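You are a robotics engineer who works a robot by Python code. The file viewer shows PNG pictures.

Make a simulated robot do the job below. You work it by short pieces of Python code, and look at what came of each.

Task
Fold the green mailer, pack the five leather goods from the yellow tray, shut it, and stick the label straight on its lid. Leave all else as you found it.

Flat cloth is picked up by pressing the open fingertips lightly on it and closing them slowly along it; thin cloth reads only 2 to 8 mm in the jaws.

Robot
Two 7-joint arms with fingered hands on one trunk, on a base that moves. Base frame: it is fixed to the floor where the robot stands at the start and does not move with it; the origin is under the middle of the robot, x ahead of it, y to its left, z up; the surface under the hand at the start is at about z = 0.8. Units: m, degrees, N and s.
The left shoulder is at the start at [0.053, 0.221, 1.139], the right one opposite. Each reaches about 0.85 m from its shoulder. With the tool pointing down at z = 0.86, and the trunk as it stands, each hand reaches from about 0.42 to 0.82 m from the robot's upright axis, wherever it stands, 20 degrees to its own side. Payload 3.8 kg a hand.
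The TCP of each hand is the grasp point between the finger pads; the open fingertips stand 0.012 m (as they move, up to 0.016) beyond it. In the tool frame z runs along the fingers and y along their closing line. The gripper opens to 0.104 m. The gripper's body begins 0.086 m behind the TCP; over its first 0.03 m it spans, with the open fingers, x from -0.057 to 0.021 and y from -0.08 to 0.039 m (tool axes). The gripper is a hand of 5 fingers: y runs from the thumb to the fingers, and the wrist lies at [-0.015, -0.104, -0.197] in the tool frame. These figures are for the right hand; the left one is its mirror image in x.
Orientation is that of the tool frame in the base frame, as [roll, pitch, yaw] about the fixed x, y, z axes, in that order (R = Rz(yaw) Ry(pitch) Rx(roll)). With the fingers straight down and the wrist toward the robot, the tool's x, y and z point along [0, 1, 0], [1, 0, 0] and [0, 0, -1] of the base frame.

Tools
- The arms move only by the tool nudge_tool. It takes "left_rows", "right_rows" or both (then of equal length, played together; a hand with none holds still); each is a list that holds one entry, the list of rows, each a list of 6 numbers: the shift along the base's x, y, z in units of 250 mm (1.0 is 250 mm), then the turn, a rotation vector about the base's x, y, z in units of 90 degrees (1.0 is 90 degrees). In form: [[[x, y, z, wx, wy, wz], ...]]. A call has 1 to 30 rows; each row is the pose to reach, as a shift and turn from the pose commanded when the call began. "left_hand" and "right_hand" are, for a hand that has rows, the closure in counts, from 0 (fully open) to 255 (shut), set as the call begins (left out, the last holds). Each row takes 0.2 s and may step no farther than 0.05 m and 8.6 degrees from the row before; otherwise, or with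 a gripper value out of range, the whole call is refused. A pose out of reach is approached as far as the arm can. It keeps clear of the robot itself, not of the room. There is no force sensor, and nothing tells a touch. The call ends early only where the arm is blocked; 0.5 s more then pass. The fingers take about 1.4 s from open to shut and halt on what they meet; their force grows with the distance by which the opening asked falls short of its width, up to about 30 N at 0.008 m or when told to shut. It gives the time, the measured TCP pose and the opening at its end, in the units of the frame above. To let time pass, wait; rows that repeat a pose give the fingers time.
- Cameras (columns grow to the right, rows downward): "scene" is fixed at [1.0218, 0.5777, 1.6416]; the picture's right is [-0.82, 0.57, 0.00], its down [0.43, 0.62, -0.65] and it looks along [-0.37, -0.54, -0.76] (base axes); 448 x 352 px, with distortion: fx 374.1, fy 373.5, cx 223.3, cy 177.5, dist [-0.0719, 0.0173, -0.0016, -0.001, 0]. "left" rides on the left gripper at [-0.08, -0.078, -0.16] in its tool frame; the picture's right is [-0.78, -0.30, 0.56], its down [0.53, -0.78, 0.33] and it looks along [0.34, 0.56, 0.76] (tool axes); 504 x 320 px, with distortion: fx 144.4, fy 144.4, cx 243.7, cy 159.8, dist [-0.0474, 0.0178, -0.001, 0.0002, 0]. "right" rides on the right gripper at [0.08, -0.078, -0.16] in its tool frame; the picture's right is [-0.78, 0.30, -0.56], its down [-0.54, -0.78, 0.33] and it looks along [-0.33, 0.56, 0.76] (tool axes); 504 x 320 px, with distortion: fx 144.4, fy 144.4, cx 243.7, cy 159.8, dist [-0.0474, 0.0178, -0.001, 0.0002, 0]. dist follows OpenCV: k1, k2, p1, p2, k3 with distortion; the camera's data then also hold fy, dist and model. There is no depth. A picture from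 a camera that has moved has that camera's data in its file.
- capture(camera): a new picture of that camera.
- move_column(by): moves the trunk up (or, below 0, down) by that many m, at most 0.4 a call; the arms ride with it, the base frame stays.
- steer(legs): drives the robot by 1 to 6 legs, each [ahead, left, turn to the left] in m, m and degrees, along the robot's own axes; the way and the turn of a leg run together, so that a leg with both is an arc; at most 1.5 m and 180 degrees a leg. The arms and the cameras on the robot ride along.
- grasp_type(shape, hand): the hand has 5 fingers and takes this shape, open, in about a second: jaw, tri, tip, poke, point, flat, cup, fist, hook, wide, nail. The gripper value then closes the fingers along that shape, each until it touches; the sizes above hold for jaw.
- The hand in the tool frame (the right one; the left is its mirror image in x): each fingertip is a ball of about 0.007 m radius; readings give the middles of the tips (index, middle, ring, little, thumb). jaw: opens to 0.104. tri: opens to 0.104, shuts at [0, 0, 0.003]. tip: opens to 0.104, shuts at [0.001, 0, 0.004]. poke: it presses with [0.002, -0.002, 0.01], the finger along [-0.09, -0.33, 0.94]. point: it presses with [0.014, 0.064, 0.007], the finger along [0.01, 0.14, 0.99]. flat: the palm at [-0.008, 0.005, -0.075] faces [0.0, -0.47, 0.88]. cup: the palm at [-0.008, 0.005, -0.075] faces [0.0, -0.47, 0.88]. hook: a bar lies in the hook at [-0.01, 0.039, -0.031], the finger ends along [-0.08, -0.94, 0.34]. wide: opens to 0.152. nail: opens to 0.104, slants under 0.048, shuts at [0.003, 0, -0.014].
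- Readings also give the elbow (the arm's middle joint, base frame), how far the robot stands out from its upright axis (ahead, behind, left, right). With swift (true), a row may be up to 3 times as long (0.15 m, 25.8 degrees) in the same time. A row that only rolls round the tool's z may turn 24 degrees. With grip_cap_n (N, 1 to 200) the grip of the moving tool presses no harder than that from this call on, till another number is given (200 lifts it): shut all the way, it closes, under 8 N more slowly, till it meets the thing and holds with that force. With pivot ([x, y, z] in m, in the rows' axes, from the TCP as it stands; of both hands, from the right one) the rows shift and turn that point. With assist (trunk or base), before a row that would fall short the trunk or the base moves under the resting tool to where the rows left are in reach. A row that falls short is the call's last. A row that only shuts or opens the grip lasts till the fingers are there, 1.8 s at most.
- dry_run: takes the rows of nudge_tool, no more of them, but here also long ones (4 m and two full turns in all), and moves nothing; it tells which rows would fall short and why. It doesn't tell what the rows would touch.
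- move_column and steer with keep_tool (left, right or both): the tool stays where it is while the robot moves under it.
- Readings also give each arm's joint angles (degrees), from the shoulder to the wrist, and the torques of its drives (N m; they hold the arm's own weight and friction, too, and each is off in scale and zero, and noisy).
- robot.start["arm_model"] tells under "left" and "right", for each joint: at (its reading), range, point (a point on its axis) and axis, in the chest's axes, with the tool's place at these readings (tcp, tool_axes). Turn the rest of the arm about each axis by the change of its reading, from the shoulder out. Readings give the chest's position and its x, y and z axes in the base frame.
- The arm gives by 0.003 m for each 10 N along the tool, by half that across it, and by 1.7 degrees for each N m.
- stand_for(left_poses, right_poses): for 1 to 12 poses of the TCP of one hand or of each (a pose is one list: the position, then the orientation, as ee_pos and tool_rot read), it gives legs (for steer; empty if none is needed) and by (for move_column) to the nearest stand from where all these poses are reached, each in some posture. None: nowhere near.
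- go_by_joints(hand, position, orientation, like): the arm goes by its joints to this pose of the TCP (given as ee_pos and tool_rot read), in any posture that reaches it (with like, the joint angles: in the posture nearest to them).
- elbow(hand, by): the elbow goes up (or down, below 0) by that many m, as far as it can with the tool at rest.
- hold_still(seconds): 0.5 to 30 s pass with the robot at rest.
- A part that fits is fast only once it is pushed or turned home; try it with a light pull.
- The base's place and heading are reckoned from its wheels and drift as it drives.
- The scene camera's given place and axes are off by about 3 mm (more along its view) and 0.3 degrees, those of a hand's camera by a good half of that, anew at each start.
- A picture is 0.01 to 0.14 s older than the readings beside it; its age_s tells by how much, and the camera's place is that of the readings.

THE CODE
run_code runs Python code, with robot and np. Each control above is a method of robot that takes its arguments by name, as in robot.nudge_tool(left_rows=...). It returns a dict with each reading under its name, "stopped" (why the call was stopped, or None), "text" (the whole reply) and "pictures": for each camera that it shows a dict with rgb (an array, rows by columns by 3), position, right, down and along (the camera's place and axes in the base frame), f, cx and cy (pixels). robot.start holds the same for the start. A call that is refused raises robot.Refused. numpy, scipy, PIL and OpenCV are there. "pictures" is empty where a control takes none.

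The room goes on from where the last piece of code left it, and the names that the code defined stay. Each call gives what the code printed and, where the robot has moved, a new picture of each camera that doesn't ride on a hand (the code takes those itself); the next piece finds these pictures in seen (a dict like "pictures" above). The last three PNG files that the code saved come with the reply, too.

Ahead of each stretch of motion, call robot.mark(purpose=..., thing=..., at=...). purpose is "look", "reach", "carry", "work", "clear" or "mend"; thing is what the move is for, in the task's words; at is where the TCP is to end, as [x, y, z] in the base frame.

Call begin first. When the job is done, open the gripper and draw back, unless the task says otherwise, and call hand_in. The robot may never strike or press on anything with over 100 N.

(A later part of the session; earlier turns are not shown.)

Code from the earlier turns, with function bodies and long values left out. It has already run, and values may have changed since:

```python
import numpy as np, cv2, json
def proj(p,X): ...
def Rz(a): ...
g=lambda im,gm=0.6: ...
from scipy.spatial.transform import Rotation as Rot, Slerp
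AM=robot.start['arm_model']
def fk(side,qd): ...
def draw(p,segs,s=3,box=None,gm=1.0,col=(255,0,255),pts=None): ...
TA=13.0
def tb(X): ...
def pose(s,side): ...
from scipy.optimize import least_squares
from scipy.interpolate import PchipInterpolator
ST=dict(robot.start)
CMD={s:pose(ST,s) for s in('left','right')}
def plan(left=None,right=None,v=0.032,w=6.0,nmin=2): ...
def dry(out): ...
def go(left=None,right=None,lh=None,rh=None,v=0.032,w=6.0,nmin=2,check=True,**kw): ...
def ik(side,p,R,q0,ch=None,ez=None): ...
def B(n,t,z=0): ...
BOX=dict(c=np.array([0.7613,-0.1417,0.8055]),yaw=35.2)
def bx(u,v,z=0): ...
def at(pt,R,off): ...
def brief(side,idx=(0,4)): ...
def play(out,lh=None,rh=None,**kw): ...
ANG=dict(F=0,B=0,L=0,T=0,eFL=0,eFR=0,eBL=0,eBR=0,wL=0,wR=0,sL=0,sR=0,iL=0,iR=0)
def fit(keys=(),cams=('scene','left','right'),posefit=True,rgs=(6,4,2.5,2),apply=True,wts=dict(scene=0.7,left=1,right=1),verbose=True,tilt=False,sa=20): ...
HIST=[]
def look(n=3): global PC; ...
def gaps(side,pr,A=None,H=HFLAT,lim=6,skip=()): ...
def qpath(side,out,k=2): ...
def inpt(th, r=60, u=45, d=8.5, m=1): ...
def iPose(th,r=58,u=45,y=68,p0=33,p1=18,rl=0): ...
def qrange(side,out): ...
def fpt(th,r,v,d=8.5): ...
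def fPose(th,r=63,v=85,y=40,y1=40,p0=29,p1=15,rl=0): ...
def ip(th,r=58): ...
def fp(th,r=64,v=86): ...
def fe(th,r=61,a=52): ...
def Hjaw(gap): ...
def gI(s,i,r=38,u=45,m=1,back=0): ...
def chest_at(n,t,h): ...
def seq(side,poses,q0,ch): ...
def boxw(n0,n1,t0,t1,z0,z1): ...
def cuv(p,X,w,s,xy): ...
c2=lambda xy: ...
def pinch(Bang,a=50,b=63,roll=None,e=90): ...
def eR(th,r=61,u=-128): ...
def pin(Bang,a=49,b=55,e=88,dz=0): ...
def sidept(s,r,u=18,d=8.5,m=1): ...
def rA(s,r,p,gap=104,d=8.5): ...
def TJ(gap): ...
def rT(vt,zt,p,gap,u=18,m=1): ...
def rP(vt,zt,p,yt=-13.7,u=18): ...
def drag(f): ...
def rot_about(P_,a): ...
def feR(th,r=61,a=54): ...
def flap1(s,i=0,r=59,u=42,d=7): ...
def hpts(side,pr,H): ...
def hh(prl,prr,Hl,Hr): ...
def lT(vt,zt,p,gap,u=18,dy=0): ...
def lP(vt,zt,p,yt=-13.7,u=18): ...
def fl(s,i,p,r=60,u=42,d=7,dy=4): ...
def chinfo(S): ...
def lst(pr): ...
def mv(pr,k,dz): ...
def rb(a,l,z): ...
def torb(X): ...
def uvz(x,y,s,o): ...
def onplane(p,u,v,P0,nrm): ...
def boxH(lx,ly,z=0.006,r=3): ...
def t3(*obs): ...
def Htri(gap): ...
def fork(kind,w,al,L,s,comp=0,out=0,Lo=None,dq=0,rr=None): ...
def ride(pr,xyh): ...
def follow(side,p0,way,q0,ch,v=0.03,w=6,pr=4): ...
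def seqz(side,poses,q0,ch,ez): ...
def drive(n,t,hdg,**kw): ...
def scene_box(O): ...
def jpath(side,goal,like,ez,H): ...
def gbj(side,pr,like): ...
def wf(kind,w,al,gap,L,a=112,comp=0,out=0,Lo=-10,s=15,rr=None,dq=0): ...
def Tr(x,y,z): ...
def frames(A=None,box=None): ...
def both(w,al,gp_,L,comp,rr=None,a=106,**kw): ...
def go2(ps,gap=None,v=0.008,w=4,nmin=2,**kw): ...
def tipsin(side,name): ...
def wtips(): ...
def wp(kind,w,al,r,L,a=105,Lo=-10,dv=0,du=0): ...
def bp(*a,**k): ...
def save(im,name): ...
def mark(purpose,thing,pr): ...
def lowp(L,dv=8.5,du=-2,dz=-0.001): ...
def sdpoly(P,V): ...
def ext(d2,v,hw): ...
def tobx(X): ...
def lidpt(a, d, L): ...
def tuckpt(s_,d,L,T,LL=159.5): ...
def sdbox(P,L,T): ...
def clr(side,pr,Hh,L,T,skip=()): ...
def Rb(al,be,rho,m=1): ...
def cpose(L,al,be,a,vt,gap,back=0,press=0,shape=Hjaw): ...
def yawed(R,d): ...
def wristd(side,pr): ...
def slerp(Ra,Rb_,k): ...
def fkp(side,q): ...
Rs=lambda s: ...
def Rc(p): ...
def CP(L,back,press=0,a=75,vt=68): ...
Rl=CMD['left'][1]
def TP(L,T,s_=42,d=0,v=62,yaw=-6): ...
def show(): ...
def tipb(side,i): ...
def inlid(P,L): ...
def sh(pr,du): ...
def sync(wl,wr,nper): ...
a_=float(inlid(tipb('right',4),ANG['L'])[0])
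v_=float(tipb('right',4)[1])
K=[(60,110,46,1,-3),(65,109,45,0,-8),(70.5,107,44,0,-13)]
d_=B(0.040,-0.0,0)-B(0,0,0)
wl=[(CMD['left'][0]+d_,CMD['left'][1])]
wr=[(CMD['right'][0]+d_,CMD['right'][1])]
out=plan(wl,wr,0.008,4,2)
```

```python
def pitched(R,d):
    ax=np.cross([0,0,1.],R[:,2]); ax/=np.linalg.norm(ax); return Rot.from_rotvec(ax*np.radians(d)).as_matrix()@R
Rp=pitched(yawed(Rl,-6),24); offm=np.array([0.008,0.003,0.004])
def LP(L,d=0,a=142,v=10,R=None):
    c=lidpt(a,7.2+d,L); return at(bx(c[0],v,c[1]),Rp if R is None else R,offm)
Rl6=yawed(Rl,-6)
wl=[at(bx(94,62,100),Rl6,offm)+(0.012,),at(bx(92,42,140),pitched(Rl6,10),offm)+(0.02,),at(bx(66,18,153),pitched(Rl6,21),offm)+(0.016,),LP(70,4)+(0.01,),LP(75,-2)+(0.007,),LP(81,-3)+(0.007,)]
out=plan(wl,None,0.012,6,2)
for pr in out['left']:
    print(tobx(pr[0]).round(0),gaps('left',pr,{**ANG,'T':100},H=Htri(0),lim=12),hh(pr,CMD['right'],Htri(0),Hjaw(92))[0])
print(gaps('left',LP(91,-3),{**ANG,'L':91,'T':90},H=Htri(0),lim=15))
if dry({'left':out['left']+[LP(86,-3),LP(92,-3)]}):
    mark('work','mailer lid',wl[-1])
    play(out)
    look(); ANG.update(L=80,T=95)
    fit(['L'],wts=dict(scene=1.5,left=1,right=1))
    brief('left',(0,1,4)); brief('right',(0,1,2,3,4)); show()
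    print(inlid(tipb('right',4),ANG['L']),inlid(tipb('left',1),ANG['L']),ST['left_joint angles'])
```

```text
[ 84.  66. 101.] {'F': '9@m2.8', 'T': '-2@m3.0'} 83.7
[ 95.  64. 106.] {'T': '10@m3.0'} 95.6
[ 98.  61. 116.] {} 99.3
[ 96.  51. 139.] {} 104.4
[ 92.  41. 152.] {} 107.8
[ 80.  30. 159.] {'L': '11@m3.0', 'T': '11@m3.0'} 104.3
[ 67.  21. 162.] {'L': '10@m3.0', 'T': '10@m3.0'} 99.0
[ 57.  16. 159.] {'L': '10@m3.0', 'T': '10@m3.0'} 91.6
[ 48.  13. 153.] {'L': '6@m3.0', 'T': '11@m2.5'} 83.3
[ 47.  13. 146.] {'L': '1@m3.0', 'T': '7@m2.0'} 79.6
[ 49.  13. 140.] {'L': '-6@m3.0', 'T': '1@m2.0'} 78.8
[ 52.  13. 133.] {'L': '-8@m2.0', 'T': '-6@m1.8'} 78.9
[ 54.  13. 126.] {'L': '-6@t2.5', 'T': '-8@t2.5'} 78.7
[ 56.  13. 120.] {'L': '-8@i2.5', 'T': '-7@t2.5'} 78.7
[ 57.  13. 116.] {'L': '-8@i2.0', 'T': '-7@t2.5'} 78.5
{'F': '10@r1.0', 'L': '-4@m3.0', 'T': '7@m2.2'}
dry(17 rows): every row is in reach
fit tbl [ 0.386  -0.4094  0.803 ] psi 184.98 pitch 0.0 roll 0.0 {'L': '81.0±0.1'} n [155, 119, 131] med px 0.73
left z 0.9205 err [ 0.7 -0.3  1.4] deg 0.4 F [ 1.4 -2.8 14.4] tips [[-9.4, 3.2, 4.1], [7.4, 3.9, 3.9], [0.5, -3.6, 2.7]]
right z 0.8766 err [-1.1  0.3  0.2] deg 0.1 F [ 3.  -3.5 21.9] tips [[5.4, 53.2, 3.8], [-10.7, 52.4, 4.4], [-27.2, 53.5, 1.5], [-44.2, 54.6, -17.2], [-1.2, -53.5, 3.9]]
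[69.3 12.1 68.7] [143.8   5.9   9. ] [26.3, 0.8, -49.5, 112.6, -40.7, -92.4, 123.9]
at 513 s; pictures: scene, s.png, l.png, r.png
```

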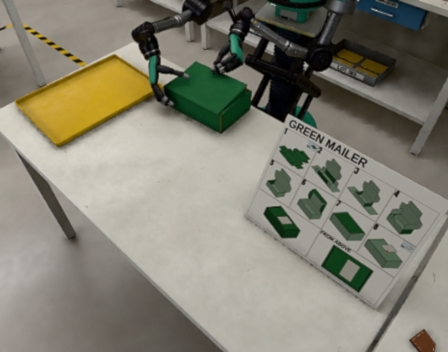

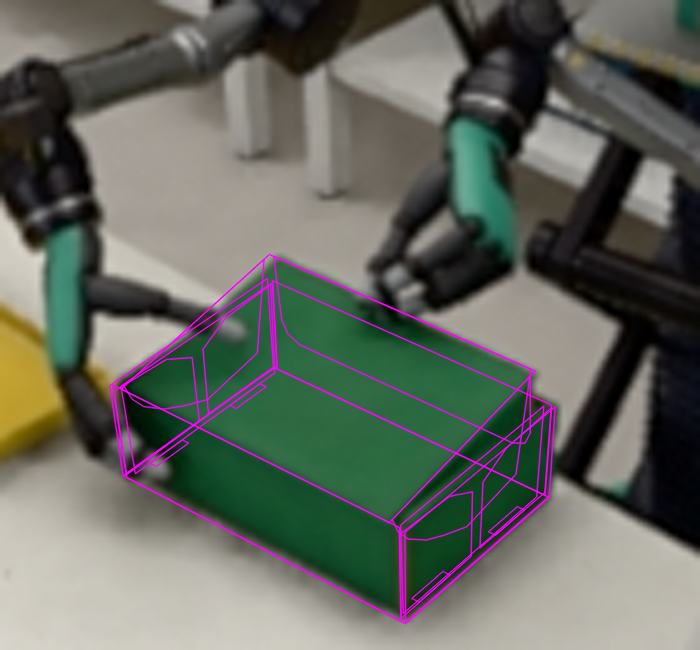

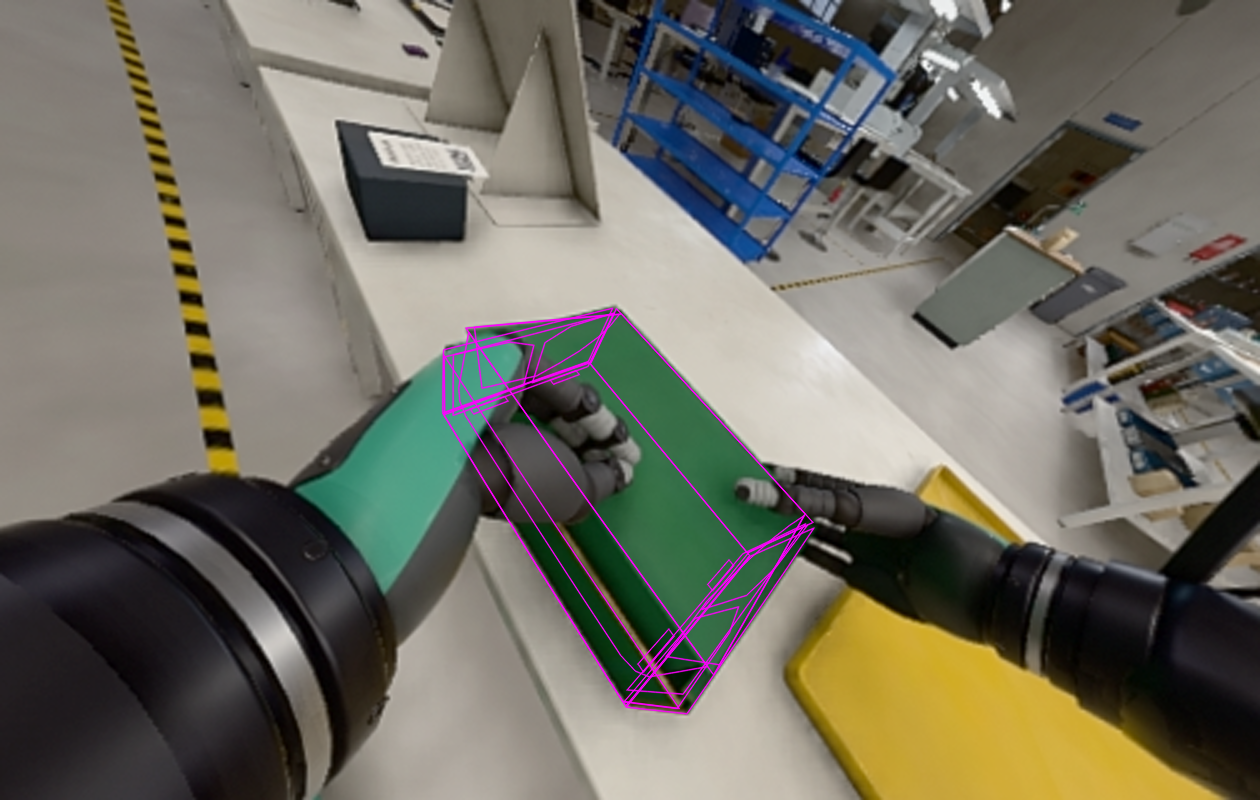

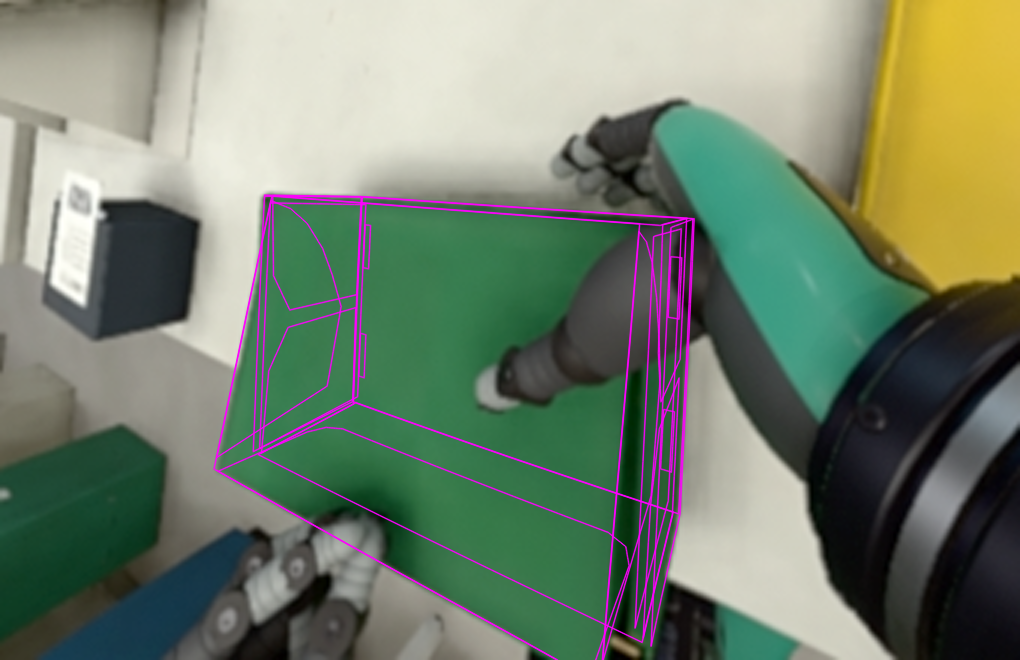

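```python
wl=[LP(86,-3),LP(91.5,-3)]
r0=CMD['right']; wr=[(r0[0]+bx(-6,10,14)-bx(0,0),r0[1]),(r0[0]+bx(-2,40,70)-bx(0,0),r0[1])]
out=sync(wl,wr,[3,4])
print([min(clr('right',pr,Hjaw(92),83,95).values()) for pr in out['right']])
if dry(out):
    mark('work','mailer lid',wl[-1])
    play(out)
    look(); ANG.update(L=90,T=90)
    fit(['L'],wts=dict(scene=1.5,left=1,right=1))
    brief('left',(0,1,4)); brief('right',(0,1,2,3,4)); show()
    print(inlid(tipb('left',1),ANG['L']),tipb('left',1),ST['left_joint angles'])
    save(cv2.resize(g(PC['left']['rgb'][100:320,140:370],0.6),None,fx=5,fy=5,interpolation=cv2.INTER_CUBIC),'l.png')
```

```text
[(1.0, 'l2.0'), (3.2, 'l2.2'), (4.6, 'l2.8'), (5.1, 'l3.0'), (5.7, 'r3.0'), (4.3, 'r3.0'), (10.2, 'r3.0')]
dry(7 rows): every row is in reach
fit tbl [ 0.3855 -0.4087  0.803 ] psi 184.78 pitch 0.0 roll 0.0 {'L': '87.6±0.1'} n [218, 120, 201] med px 0.63
left z 0.8940 err [-0.6  0.2  0.8] deg 0.3 F [-1.9 -0.4 13.3] tips [[-9.4, 3.2, 4.1], [7.4, 3.9, 3.9], [0.5, -3.6, 2.7]]
right z 0.9468 err [ 2.4 -3.   0.4] deg 0.2 F [ 2.8 -2.9 23.4] tips [[5.4, 53.2, 3.8], [-10.7, 52.4, 4.4], [-27.2, 53.5, 1.5], [-43.5, 55.0, -17.1], [0.6, -54.2, 3.2]]
[141.5  -4.2   9.9] [58.819   9.8757 82.5036] [24.2, 2.0, -50.1, 110.6, -41.7, -89.3, 126.9]
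at 518 s; pictures: scene, s.png, r.png, l.png
```

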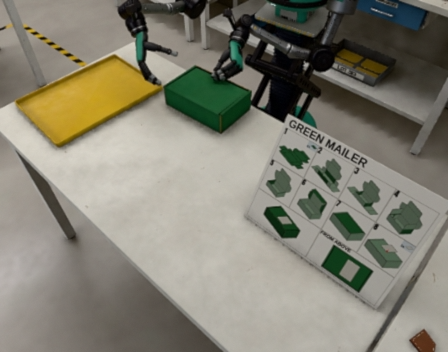

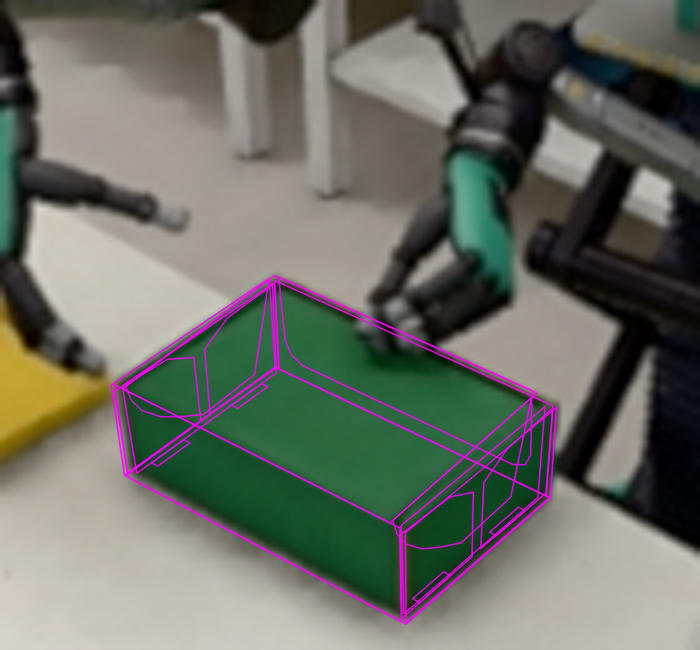

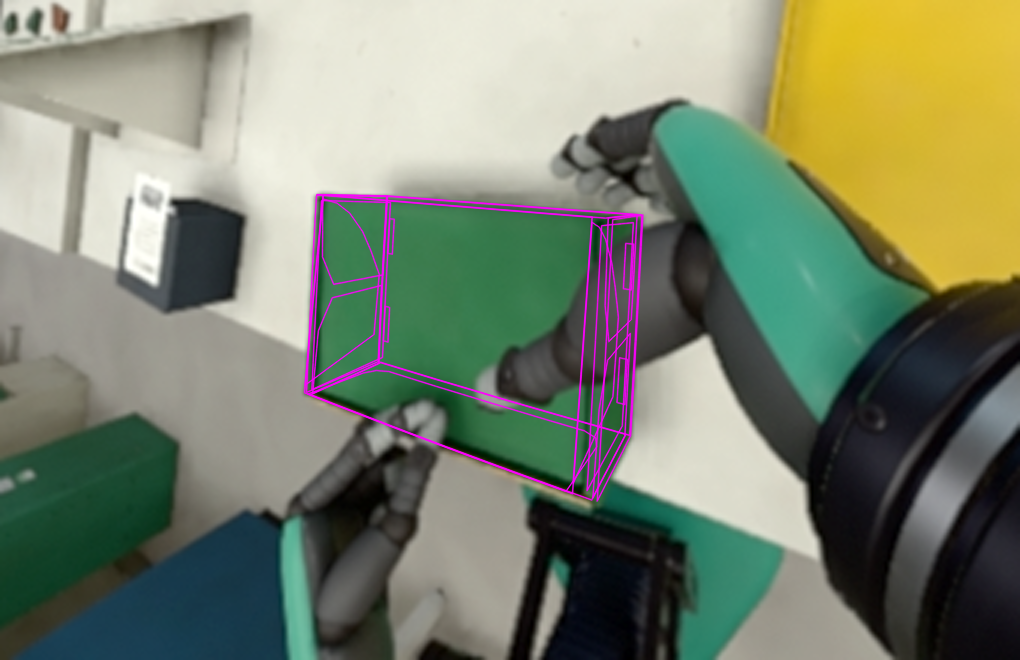

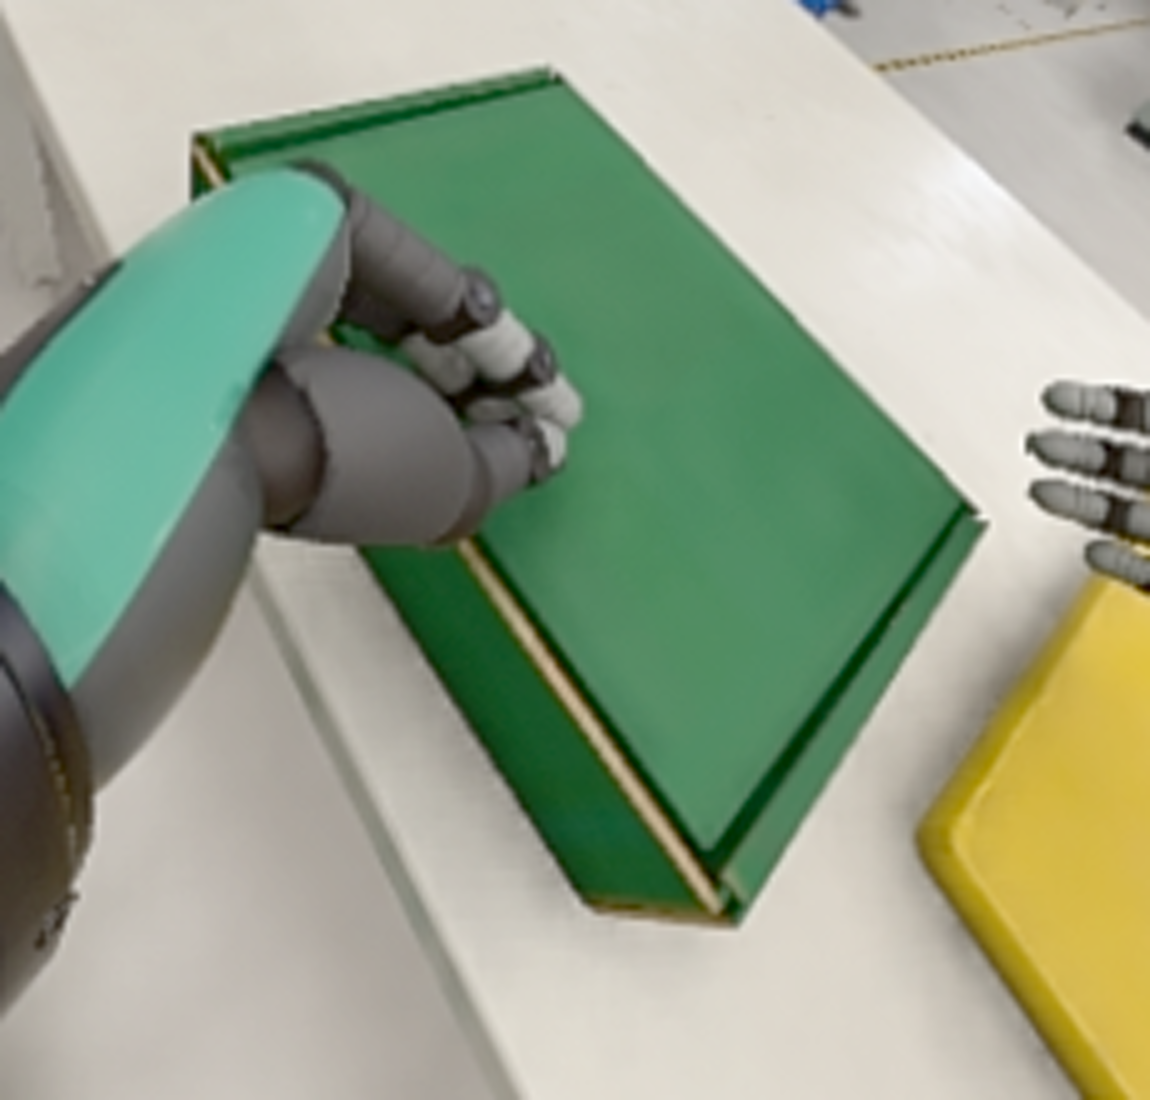

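```python
PCshut=PC
l0=CMD['left']; wl=[(l0[0]+bx(0,0,8)-bx(0,0),l0[1],0.005),(l0[0]+bx(12,-40,45)-bx(0,0),l0[1],0.02)]
mark('clear','mailer lid',wl[-1])
go(left=wl)
look()
ANG.update(L=90.5,T=90)
def crop(c,box,s=5,gm=0.65,P=None): return cv2.resize(g((P or PC)[c]['rgb'][box[1]:box[3],box[0]:box[2]],gm),None,fx=s,fy=s,interpolation=cv2.INTER_CUBIC)
save(crop('scene',(155,50,265,140),9),'s.png'); save(crop('left',(140,100,400,320),4.5),'l.png'); save(crop('right',(140,140,300,290),7),'r.png')
```

```text
dry(6 rows): every row is in reach
at 521 s; pictures: scene, s.png, l.png, r.png
```

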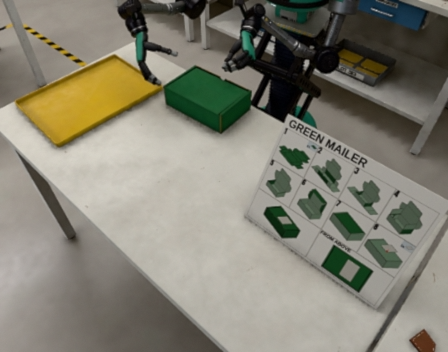

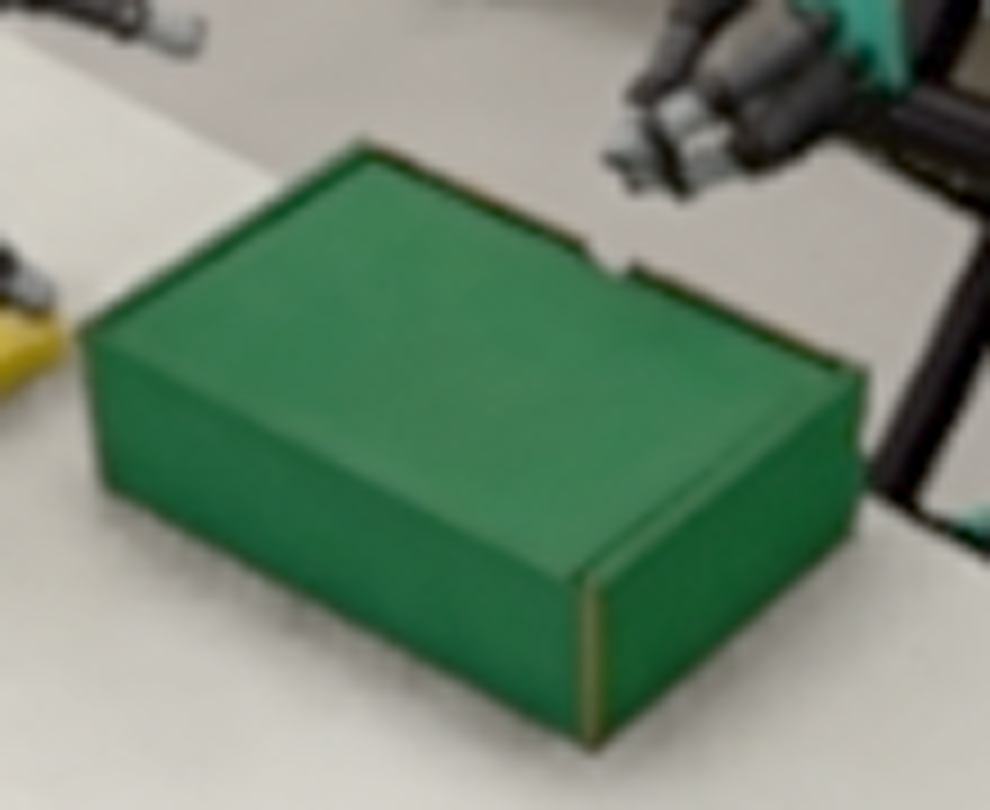

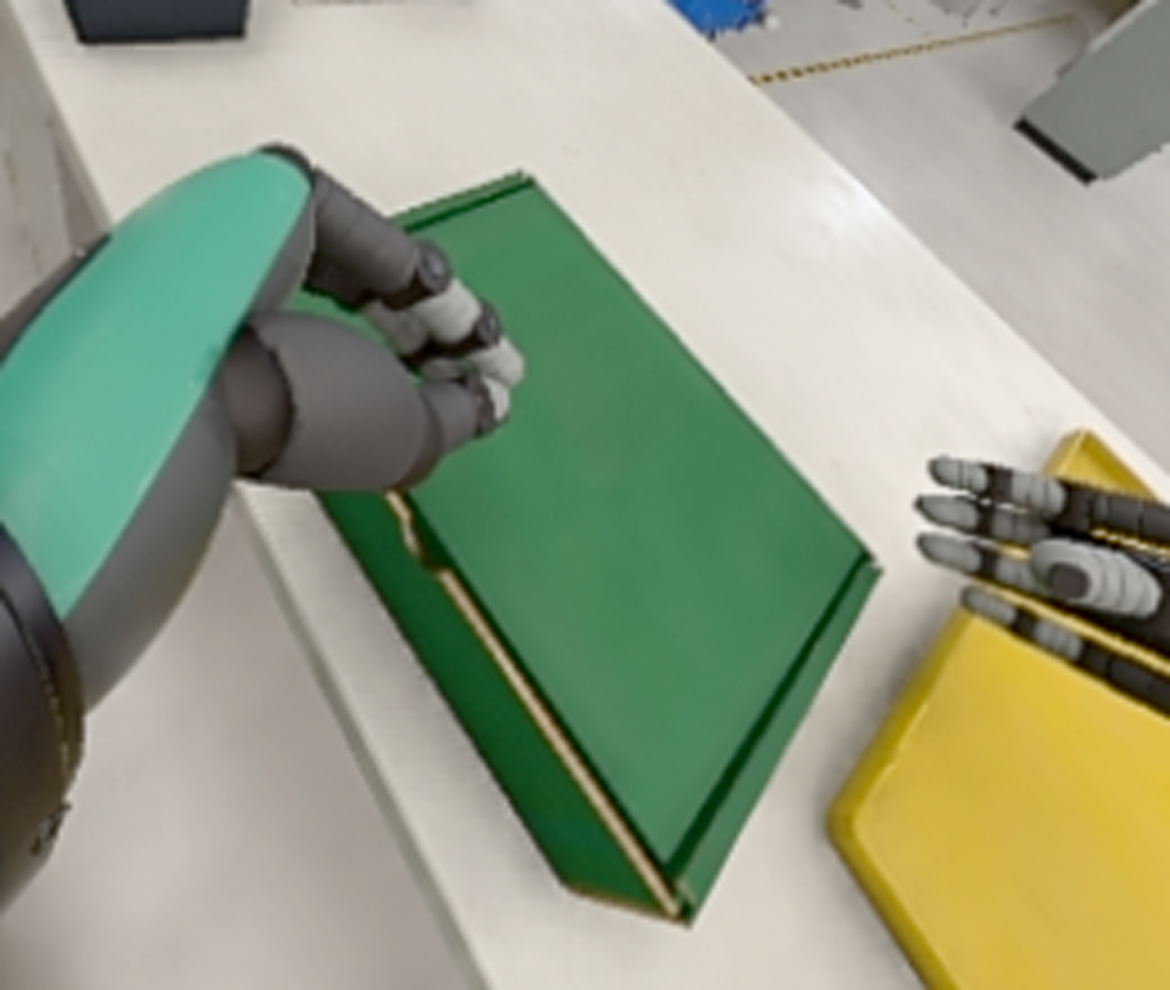

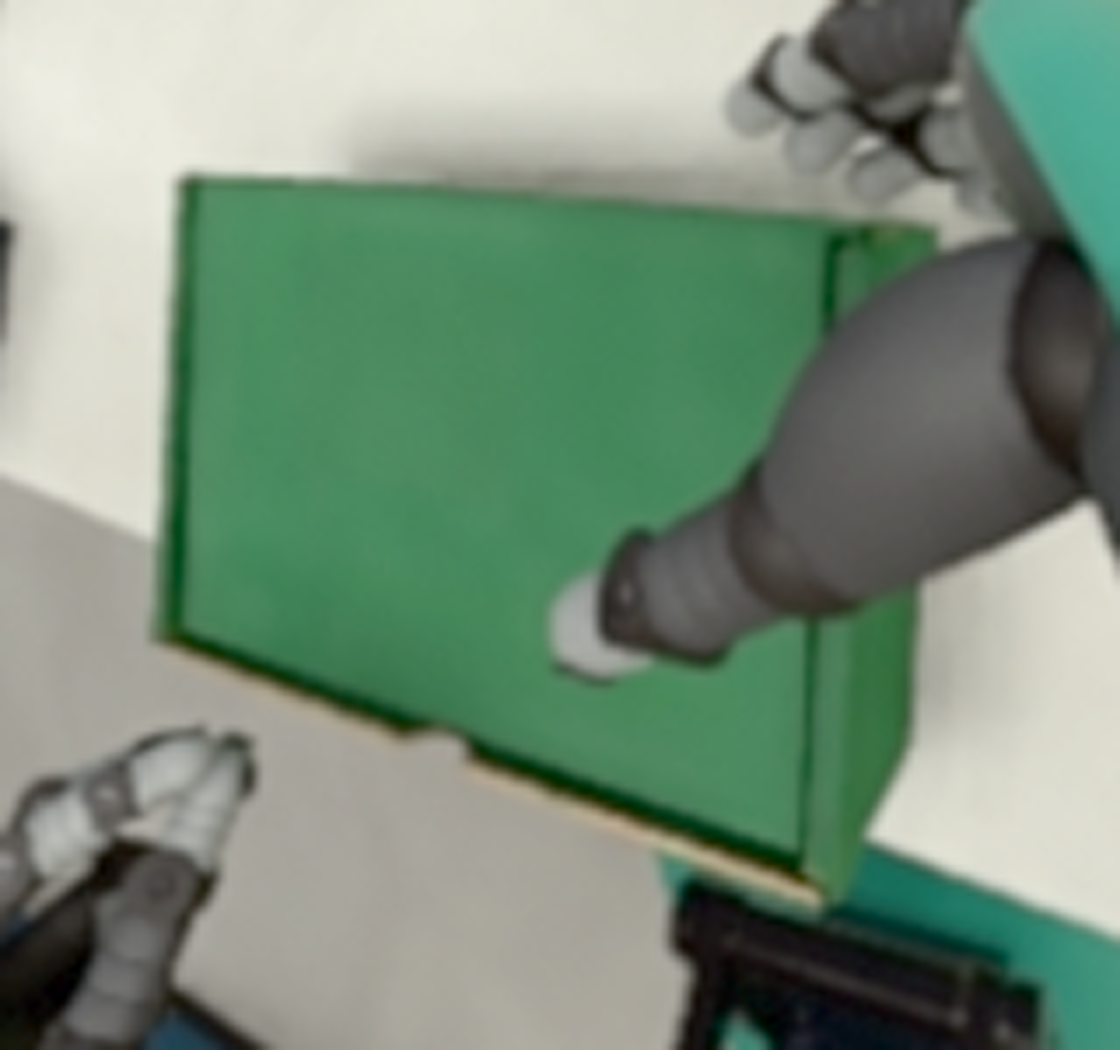

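```python
LC=np.array([B(0.328,-0.031,0.875),B(0.443,-0.038,0.875),B(0.448,0.039,0.875),B(0.333,0.046,0.875)])
print(len(HIST))
def around(p,X,m=28,s=7,gm=0.9,segs=(),pts=None):
    uv=proj(p,np.array(X)); x0,y0=np.maximum(0,uv.min(0)-m).astype(int); x1,y1=(uv.max(0)+m).astype(int)
    return draw(p,list(segs),s,(x0,y0,x1,y1),gm,pts=pts),(x0,y0)
def tile(ims,cols):
    h=max(i.shape[0] for i in ims); w=max(i.shape[1] for i in ims); rows=-(-len(ims)//cols); o=np.zeros((h*rows,w*cols,3),np.uint8)
    for k,i in enumerate(ims): o[k//cols*h:k//cols*h+i.shape[0],k%cols*w:k%cols*w+i.shape[1]]=i
    return o
views=[(-1,'left'),(-3,'left'),(-1,'right'),(-4,'right'),(-13,'left'),(-14,'left')]
ims=[]
for k,c in views:
    im,o=around(HIST[k][1][c],LC,m=22,s=6,pts=LC); ims.append(im); print(k,c,o,im.shape,tb(HIST[k][1][c]['position']))
save(tile(ims,3),'a.png')
save(cv2.resize(PC['scene']['rgb'][225:300,355:430],None,fx=12,fy=12,interpolation=cv2.INTER_CUBIC),'b.png')
```

```text
130
-1 left (np.int64(138), np.int64(46)) (366, 546, 3) [ 0.212  -0.4304  1.0986]
-3 left (np.int64(126), np.int64(31)) (378, 564, 3) [ 0.2285 -0.4688  1.0797]
-1 right (np.int64(80), np.int64(132)) (492, 360, 3) [ 0.4998 -0.5975  1.1212]
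-4 right (np.int64(60), np.int64(130)) (534, 360, 3) [ 0.4938 -0.5559  1.0544]
-13 left (np.int64(139), np.int64(58)) (486, 534, 3) [ 0.1907 -0.3405  1.0834]
-14 left (np.int64(124), np.int64(58)) (492, 552, 3) [ 0.2237 -0.3371  1.0987]
at 521 s; pictures: a.png, b.png
```

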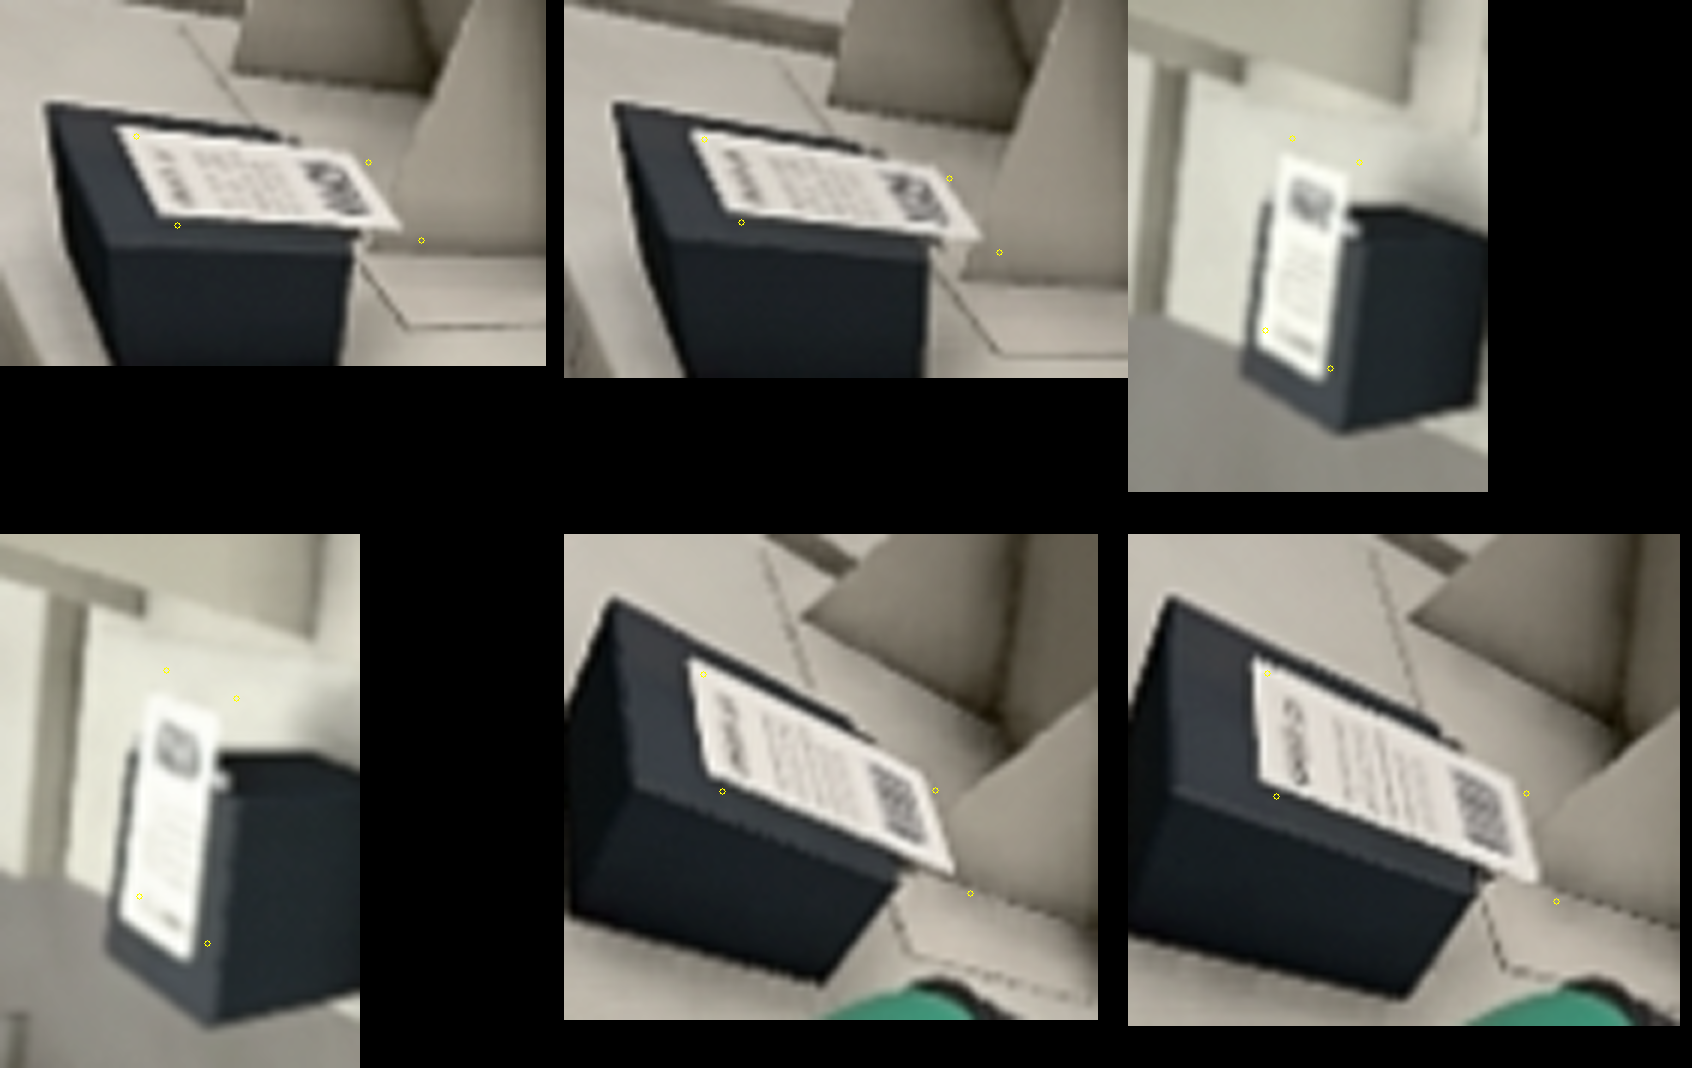

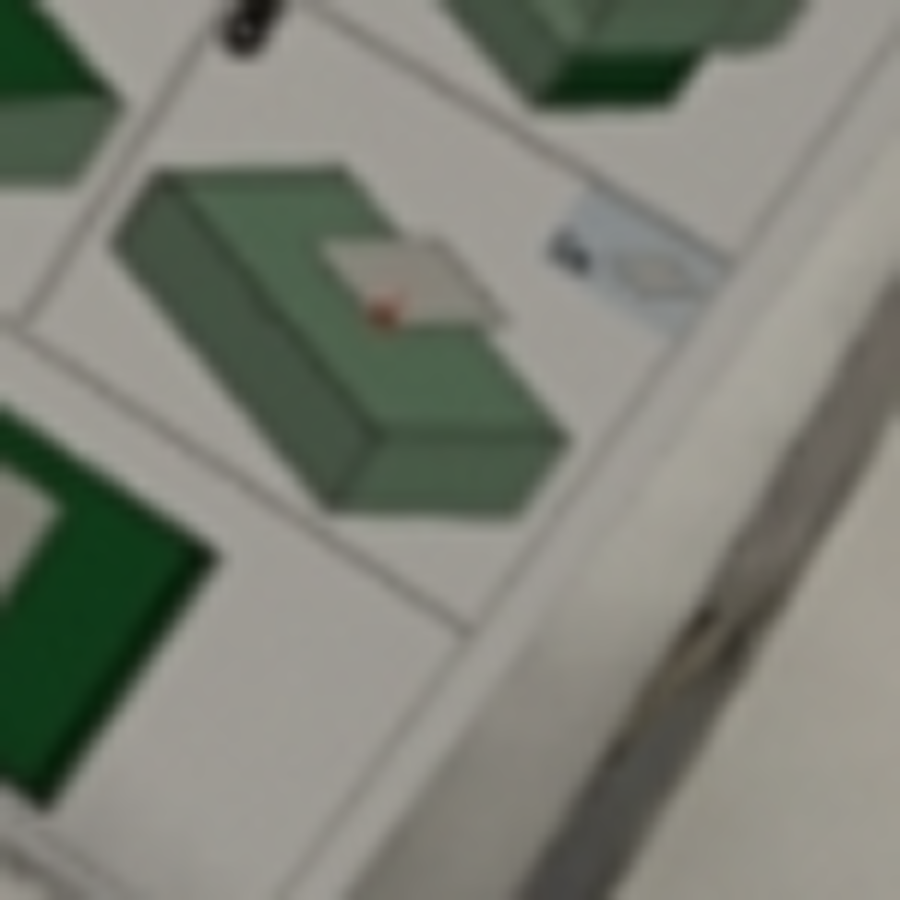

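```python
O=[(138,46),(126,31),(80,132),(60,130),(139,58),(124,58)]; CE=[(0,0),(564,0),(1128,0),(0,534),(564,534),(1128,534)]
OB=dict(NL=[(115,125),(690,129),(1257,342),(119,917),(688,657),(1252,657)],FL=[(354,155),(935,166),(1281,152),(148,690),(921,775),(1511,777)],FR=[(403,229),(981,240),(1349,173),(221,715),(955,875),(1540,883)],NR=[(159,215),(725,212),(1323,382),(191,963),(708,775),(1260,779)],
 dNL=[(44,102),(613,102),(1241,374),(105,952),(612,597),(1170,596)],dNR=[(108,247),(677,241),(1343,436),(212,1027),(634,783),(1173,789)],dFR=[(355,254),(929,255),(1364,235),(236,793),(897,883),(1473,893)])
def triN(obs,X0):
    f=lambda X:np.concatenate([proj(p,X[None])[0]-uv for p,uv in obs]); s=least_squares(f,X0); return s.x,np.abs(s.fun).max()
LB={}
for n_,l in OB.items():
    obs=[(HIST[k][1][c],(np.array(x)-ce+0.5)/6-0.5+o) for (k,c),x,ce,o in zip(views,l,CE,O)]
    X,e=triN(obs,LC[0]); LB[n_]=X; print(n_,tb(X),round(e,2))
print([np.linalg.norm(LB[a]-LB[b]).round(4) for a,b in(('NL','FL'),('NR','FR'),('NL','NR'),('FL','FR'))])
```

```text
NL [0.3254 0.0433 0.8805] 0.88
FL [0.4384 0.0394 0.8794] 0.5
FR [ 0.4353 -0.0321  0.8771] 0.33
NR [ 0.321  -0.0321  0.8797] 0.58
dNL [0.3011 0.0663 0.8775] 0.79
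dNR [ 0.2958 -0.0491  0.8759] 2.08
dFR [ 0.4021 -0.0483  0.8742] 0.79
[np.float64(0.113), np.float64(0.1143), np.float64(0.0755), np.float64(0.0716)]
at 521 s; pictures: none, as the robot has not moved
```

```python
def TU(gam,p=0,roll=0):
    """right hand thumb up, pointing to +t turned gam toward the robot; then tipped p about the table's n axis (left edge down) and roll about t"""
    g_=np.radians(gam); z=np.array([-np.sin(g_),np.cos(g_),0]); y=np.array([0,0,-1.]); return Rz(TA)@Rot.from_euler('y',roll,degrees=True).as_matrix()@Rot.from_euler('x',-p,degrees=True).as_matrix()@np.c_[np.cross(y,z),y,z]
print(tb(BOX['c']),BOX['yaw']-TA,ST['right_joint angles'],ST['left_joint angles'],ST['stands out'])
for gam in (10,22):
  pick=(B(0.426,-0.020,0.879),TU(gam)); place=(bx(-46,25,105),Rz(6.5)@TU(gam,25))
  for st in [(-0.02,-0.25,0),(-0.02,-0.32,0),(-0.02,-0.32,10),(0.02,-0.32,10),(0.02,-0.38,10),(0.02,-0.38,20),(0.02,-0.44,20),(0.0,-0.42,8)]:
    ch=chest_at(*st); o=[]
    for pr in (pick,place):
        q,e,pts=ik('right',*pr,np.array([52,15,-15,60,70,-85,10.]),ch=ch); o.append('%s e%.0f elb %s'%(q.round(0),e,tb(pts[3]).round(2)))
    print(gam,st,*o)
```

```text
[ 0.3855 -0.4087  0.803 ] 184.78248664730495 [61.6, 17.4, -13.1, 61.6, 60.7, -91.1, 48.7] [24.5, 5.4, -46.1, 121.6, -37.9, -94.4, 119.3] [0.712, 0.378, 0.364, 0.363]
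10 (-0.02, -0.25, 0) [ 52. -13. -55.  65.  73. -71. 120.] e0 elb [ 0.2  -0.43  0.95] [  55.   23.  -31.   84.   74. -115.  104.] e0 elb [ 0.17 -0.62  0.97]
10 (-0.02, -0.32, 0) [ 63. -23. -69.  48.  88. -59. 118.] e0 elb [ 0.22 -0.46  1.  ] [  54.   15.  -32.   86.   69. -115.  111.] e0 elb [ 0.18 -0.65  0.96]
10 (-0.02, -0.32, 10) [ 57. -10. -60.  63.  76. -61. 127.] e0 elb [ 0.24 -0.48  0.96] [  45.   26.  -24.   97.   72. -115.  116.] e0 elb [ 0.19 -0.67  0.94]
10 (0.02, -0.32, 10) [ 46. -11. -54.  75.  63. -67. 132.] e0 elb [ 0.25 -0.47  0.93] [  40.   32.  -24.  108.   77. -113.  121.] e0 elb [ 0.21 -0.7   0.94]
10 (0.02, -0.38, 10) [ 48. -23. -52.  59.  59. -64. 128.] e0 elb [ 0.24 -0.48  0.95] [  41.   21.  -26.  107.   69. -115.  125.] e0 elb [ 0.22 -0.7   0.92]
10 (0.02, -0.38, 20) [ 48. -10. -52.  72.  60. -62. 137.] e0 elb [ 0.28 -0.5   0.93] [  30.   29.  -14.  116.   72. -115.  129.] e0 elb [ 0.23 -0.71  0.91]
10 (0.02, -0.44, 20) [ 63. -16. -68.  54.  77. -49. 137.] e0 elb [ 0.31 -0.52  0.99] [  34.   21.  -21.  114.   66. -115.  133.] e0 elb [ 0.25 -0.73  0.9 ]
10 (0.0, -0.42, 8) [ 75. -23. -90.  48. 106. -39. 128.] e20 elb [ 0.28 -0.52  1.04] [  45.   11.  -30.   99.   63. -115.  124.] e0 elb [ 0.22 -0.7   0.92]
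22 (-0.02, -0.25, 0) [ 58. -22. -49.  46.  76. -81. 103.] e0 elb [ 0.22 -0.4   0.99] [  67.   24.  -47.   72.   84. -115.   95.] e0 elb [ 0.19 -0.63  1.01]
22 (-0.02, -0.32, 0) [ 77. -23. -90.  41. 122. -57. 103.] e19 elb [ 0.24 -0.46  1.05] [  65.   16.  -45.   74.   79. -115.  102.] e0 elb [ 0.21 -0.66  1.  ]
22 (-0.02, -0.32, 10) [ 59. -21. -48.  45.  75. -75. 107.] e0 elb [ 0.24 -0.43  0.99] [  57.   29.  -37.   86.   83. -115.  108.] e0 elb [ 0.22 -0.68  0.98]
22 (0.02, -0.32, 10) [ 53. -15. -53.  61.  73. -74. 116.] e0 elb [ 0.27 -0.45  0.96] [  50.   33.  -34.   98.   85. -115.  113.] e0 elb [ 0.24 -0.7   0.97]
22 (0.02, -0.38, 10) [ 70. -23. -76.  41. 102. -59. 111.] e0 elb [ 0.3  -0.47  1.02] [  51.   24.  -36.   97.   80. -115.  118.] e0 elb [ 0.25 -0.72  0.95]
22 (0.02, -0.38, 20) [ 58. -11. -57.  59.  79. -65. 121.] e0 elb [ 0.31 -0.49  0.97] [  40.   34.  -24.  107.   82. -115.  122.] e0 elb [ 0.27 -0.73  0.94]
22 (0.02, -0.44, 20) [ 73. -23. -76.  34. 106. -54. 111.] e0 elb [ 0.31 -0.48  1.04] [  44.   25.  -29.  104.   77. -115.  127.] e0 elb [ 0.28 -0.74  0.93]
22 (0.0, -0.42, 8) [ 76. -23. -90.  45. 116. -45. 114.] e40 elb [ 0.28 -0.52  1.04] [  55.   14.  -39.   87.   75. -115.  117.] e0 elb [ 0.25 -0.71  0.96]
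at 521 s; pictures: none, as the robot has not moved
```

```python
RG=np.array(AM['right']['range'])
def margin(side,pr,ch,q0):
    c,A=ch; pc=A.T@(pr[0]-c); Rn=A.T@pr[1]; rg=np.array(AM[side]['range'])
    def f(x):
        t,Rt,pts,_=fk(side,x); m=np.minimum(x-rg[:,0],rg[:,1]-x); m[3]=min(x[3]-15,144-x[3])
        return np.r_[(t-pc)*1000,Rot.from_matrix(Rt@Rn.T).as_rotvec()*200,np.exp(-m/8),(x-q0)*0.0005]
    s=least_squares(f,np.clip(q0,rg[:,0]+1,rg[:,1]-1),bounds=(rg[:,0],rg[:,1]),max_nfev=40); x=s.x; m=np.minimum(x-rg[:,0],rg[:,1]-x); m[3]=min(x[3]-15,144-x[3])
    return (m.min() if np.linalg.norm(s.fun[:6])<2 else -np.linalg.norm(s.fun[:6])),x,tb(A@fk(side,x)[2][3]+c)
gam=16
pick=(B(0.426,-0.021,0.879),TU(gam)); place=(bx(-46,25,105),Rz(6.5)@TU(gam,24))
res=[]
for n_ in (-0.06,-0.02,0.02):
  for t_ in (-0.26,-0.32,-0.38):
    for h_ in (0,10,20):
        ch=chest_at(n_,t_,h_); a=margin('right',pick,ch,np.array([55,-5,-45,60,70,-75,115.])); b=margin('right',place,ch,np.array([55,35,-45,90,90,-105,110.]))
        res.append((min(a[0],b[0]),n_,t_,h_,a,b))
for r in sorted(res,key=lambda r:-r[0])[:8]: print('%.0f'%r[0],r[1:4],r[4][1].round(0),r[4][2].round(2),r[5][1].round(0),r[5][2].round(2))
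```

```text
21 (0.02, -0.32, 20) [ 47.   0. -51.  81.  69. -68. 131.] [ 0.29 -0.49  0.92] [ 45.  61. -36. 112.  99. -94. 119.] [ 0.24 -0.76  1.03]
20 (0.02, -0.26, 20) [ 39.   6. -43.  91.  67. -76. 129.] [ 0.26 -0.46  0.9 ] [ 37.  68. -29. 110. 103. -95. 110.] [ 0.21 -0.73  1.05]
20 (-0.02, -0.32, 20) [ 54.  -1. -52.  70.  76. -67. 125.] [ 0.27 -0.48  0.95] [ 54.  57. -44. 102.  99. -95. 115.] [ 0.22 -0.75  1.03]
19 (0.02, -0.26, 10) [ 48.  -1. -54.  80.  74. -72. 125.] [ 0.26 -0.46  0.93] [ 62.  56. -53. 101. 102. -96. 108.] [ 0.2  -0.72  1.04]
17 (0.02, -0.38, 20) [ 60.  -6. -64.  67.  80. -57. 132.] [ 0.32 -0.51  0.97] [ 50.  52. -42. 112.  95. -94. 126.] [ 0.27 -0.79  1.01]
17 (0.02, -0.32, 10) [ 62.  -6. -70.  69.  87. -58. 127.] [ 0.3  -0.5   0.98] [ 63.  49. -56. 102.  99. -94. 116.] [ 0.23 -0.75  1.03]
17 (-0.02, -0.26, 20) [ 45.   5. -43.  82.  72. -75. 124.] [ 0.25 -0.45  0.92] [ 48.  63. -37. 100. 101. -98. 107.] [ 0.2  -0.71  1.04]
17 (-0.02, -0.26, 10) [ 56.  -3. -57.  69.  82. -70. 120.] [ 0.24 -0.46  0.95] [ 67.  49. -56.  90. 101. -98. 105.] [ 0.19 -0.7   1.04]
at 521 s; pictures: none, as the robot has not moved
```

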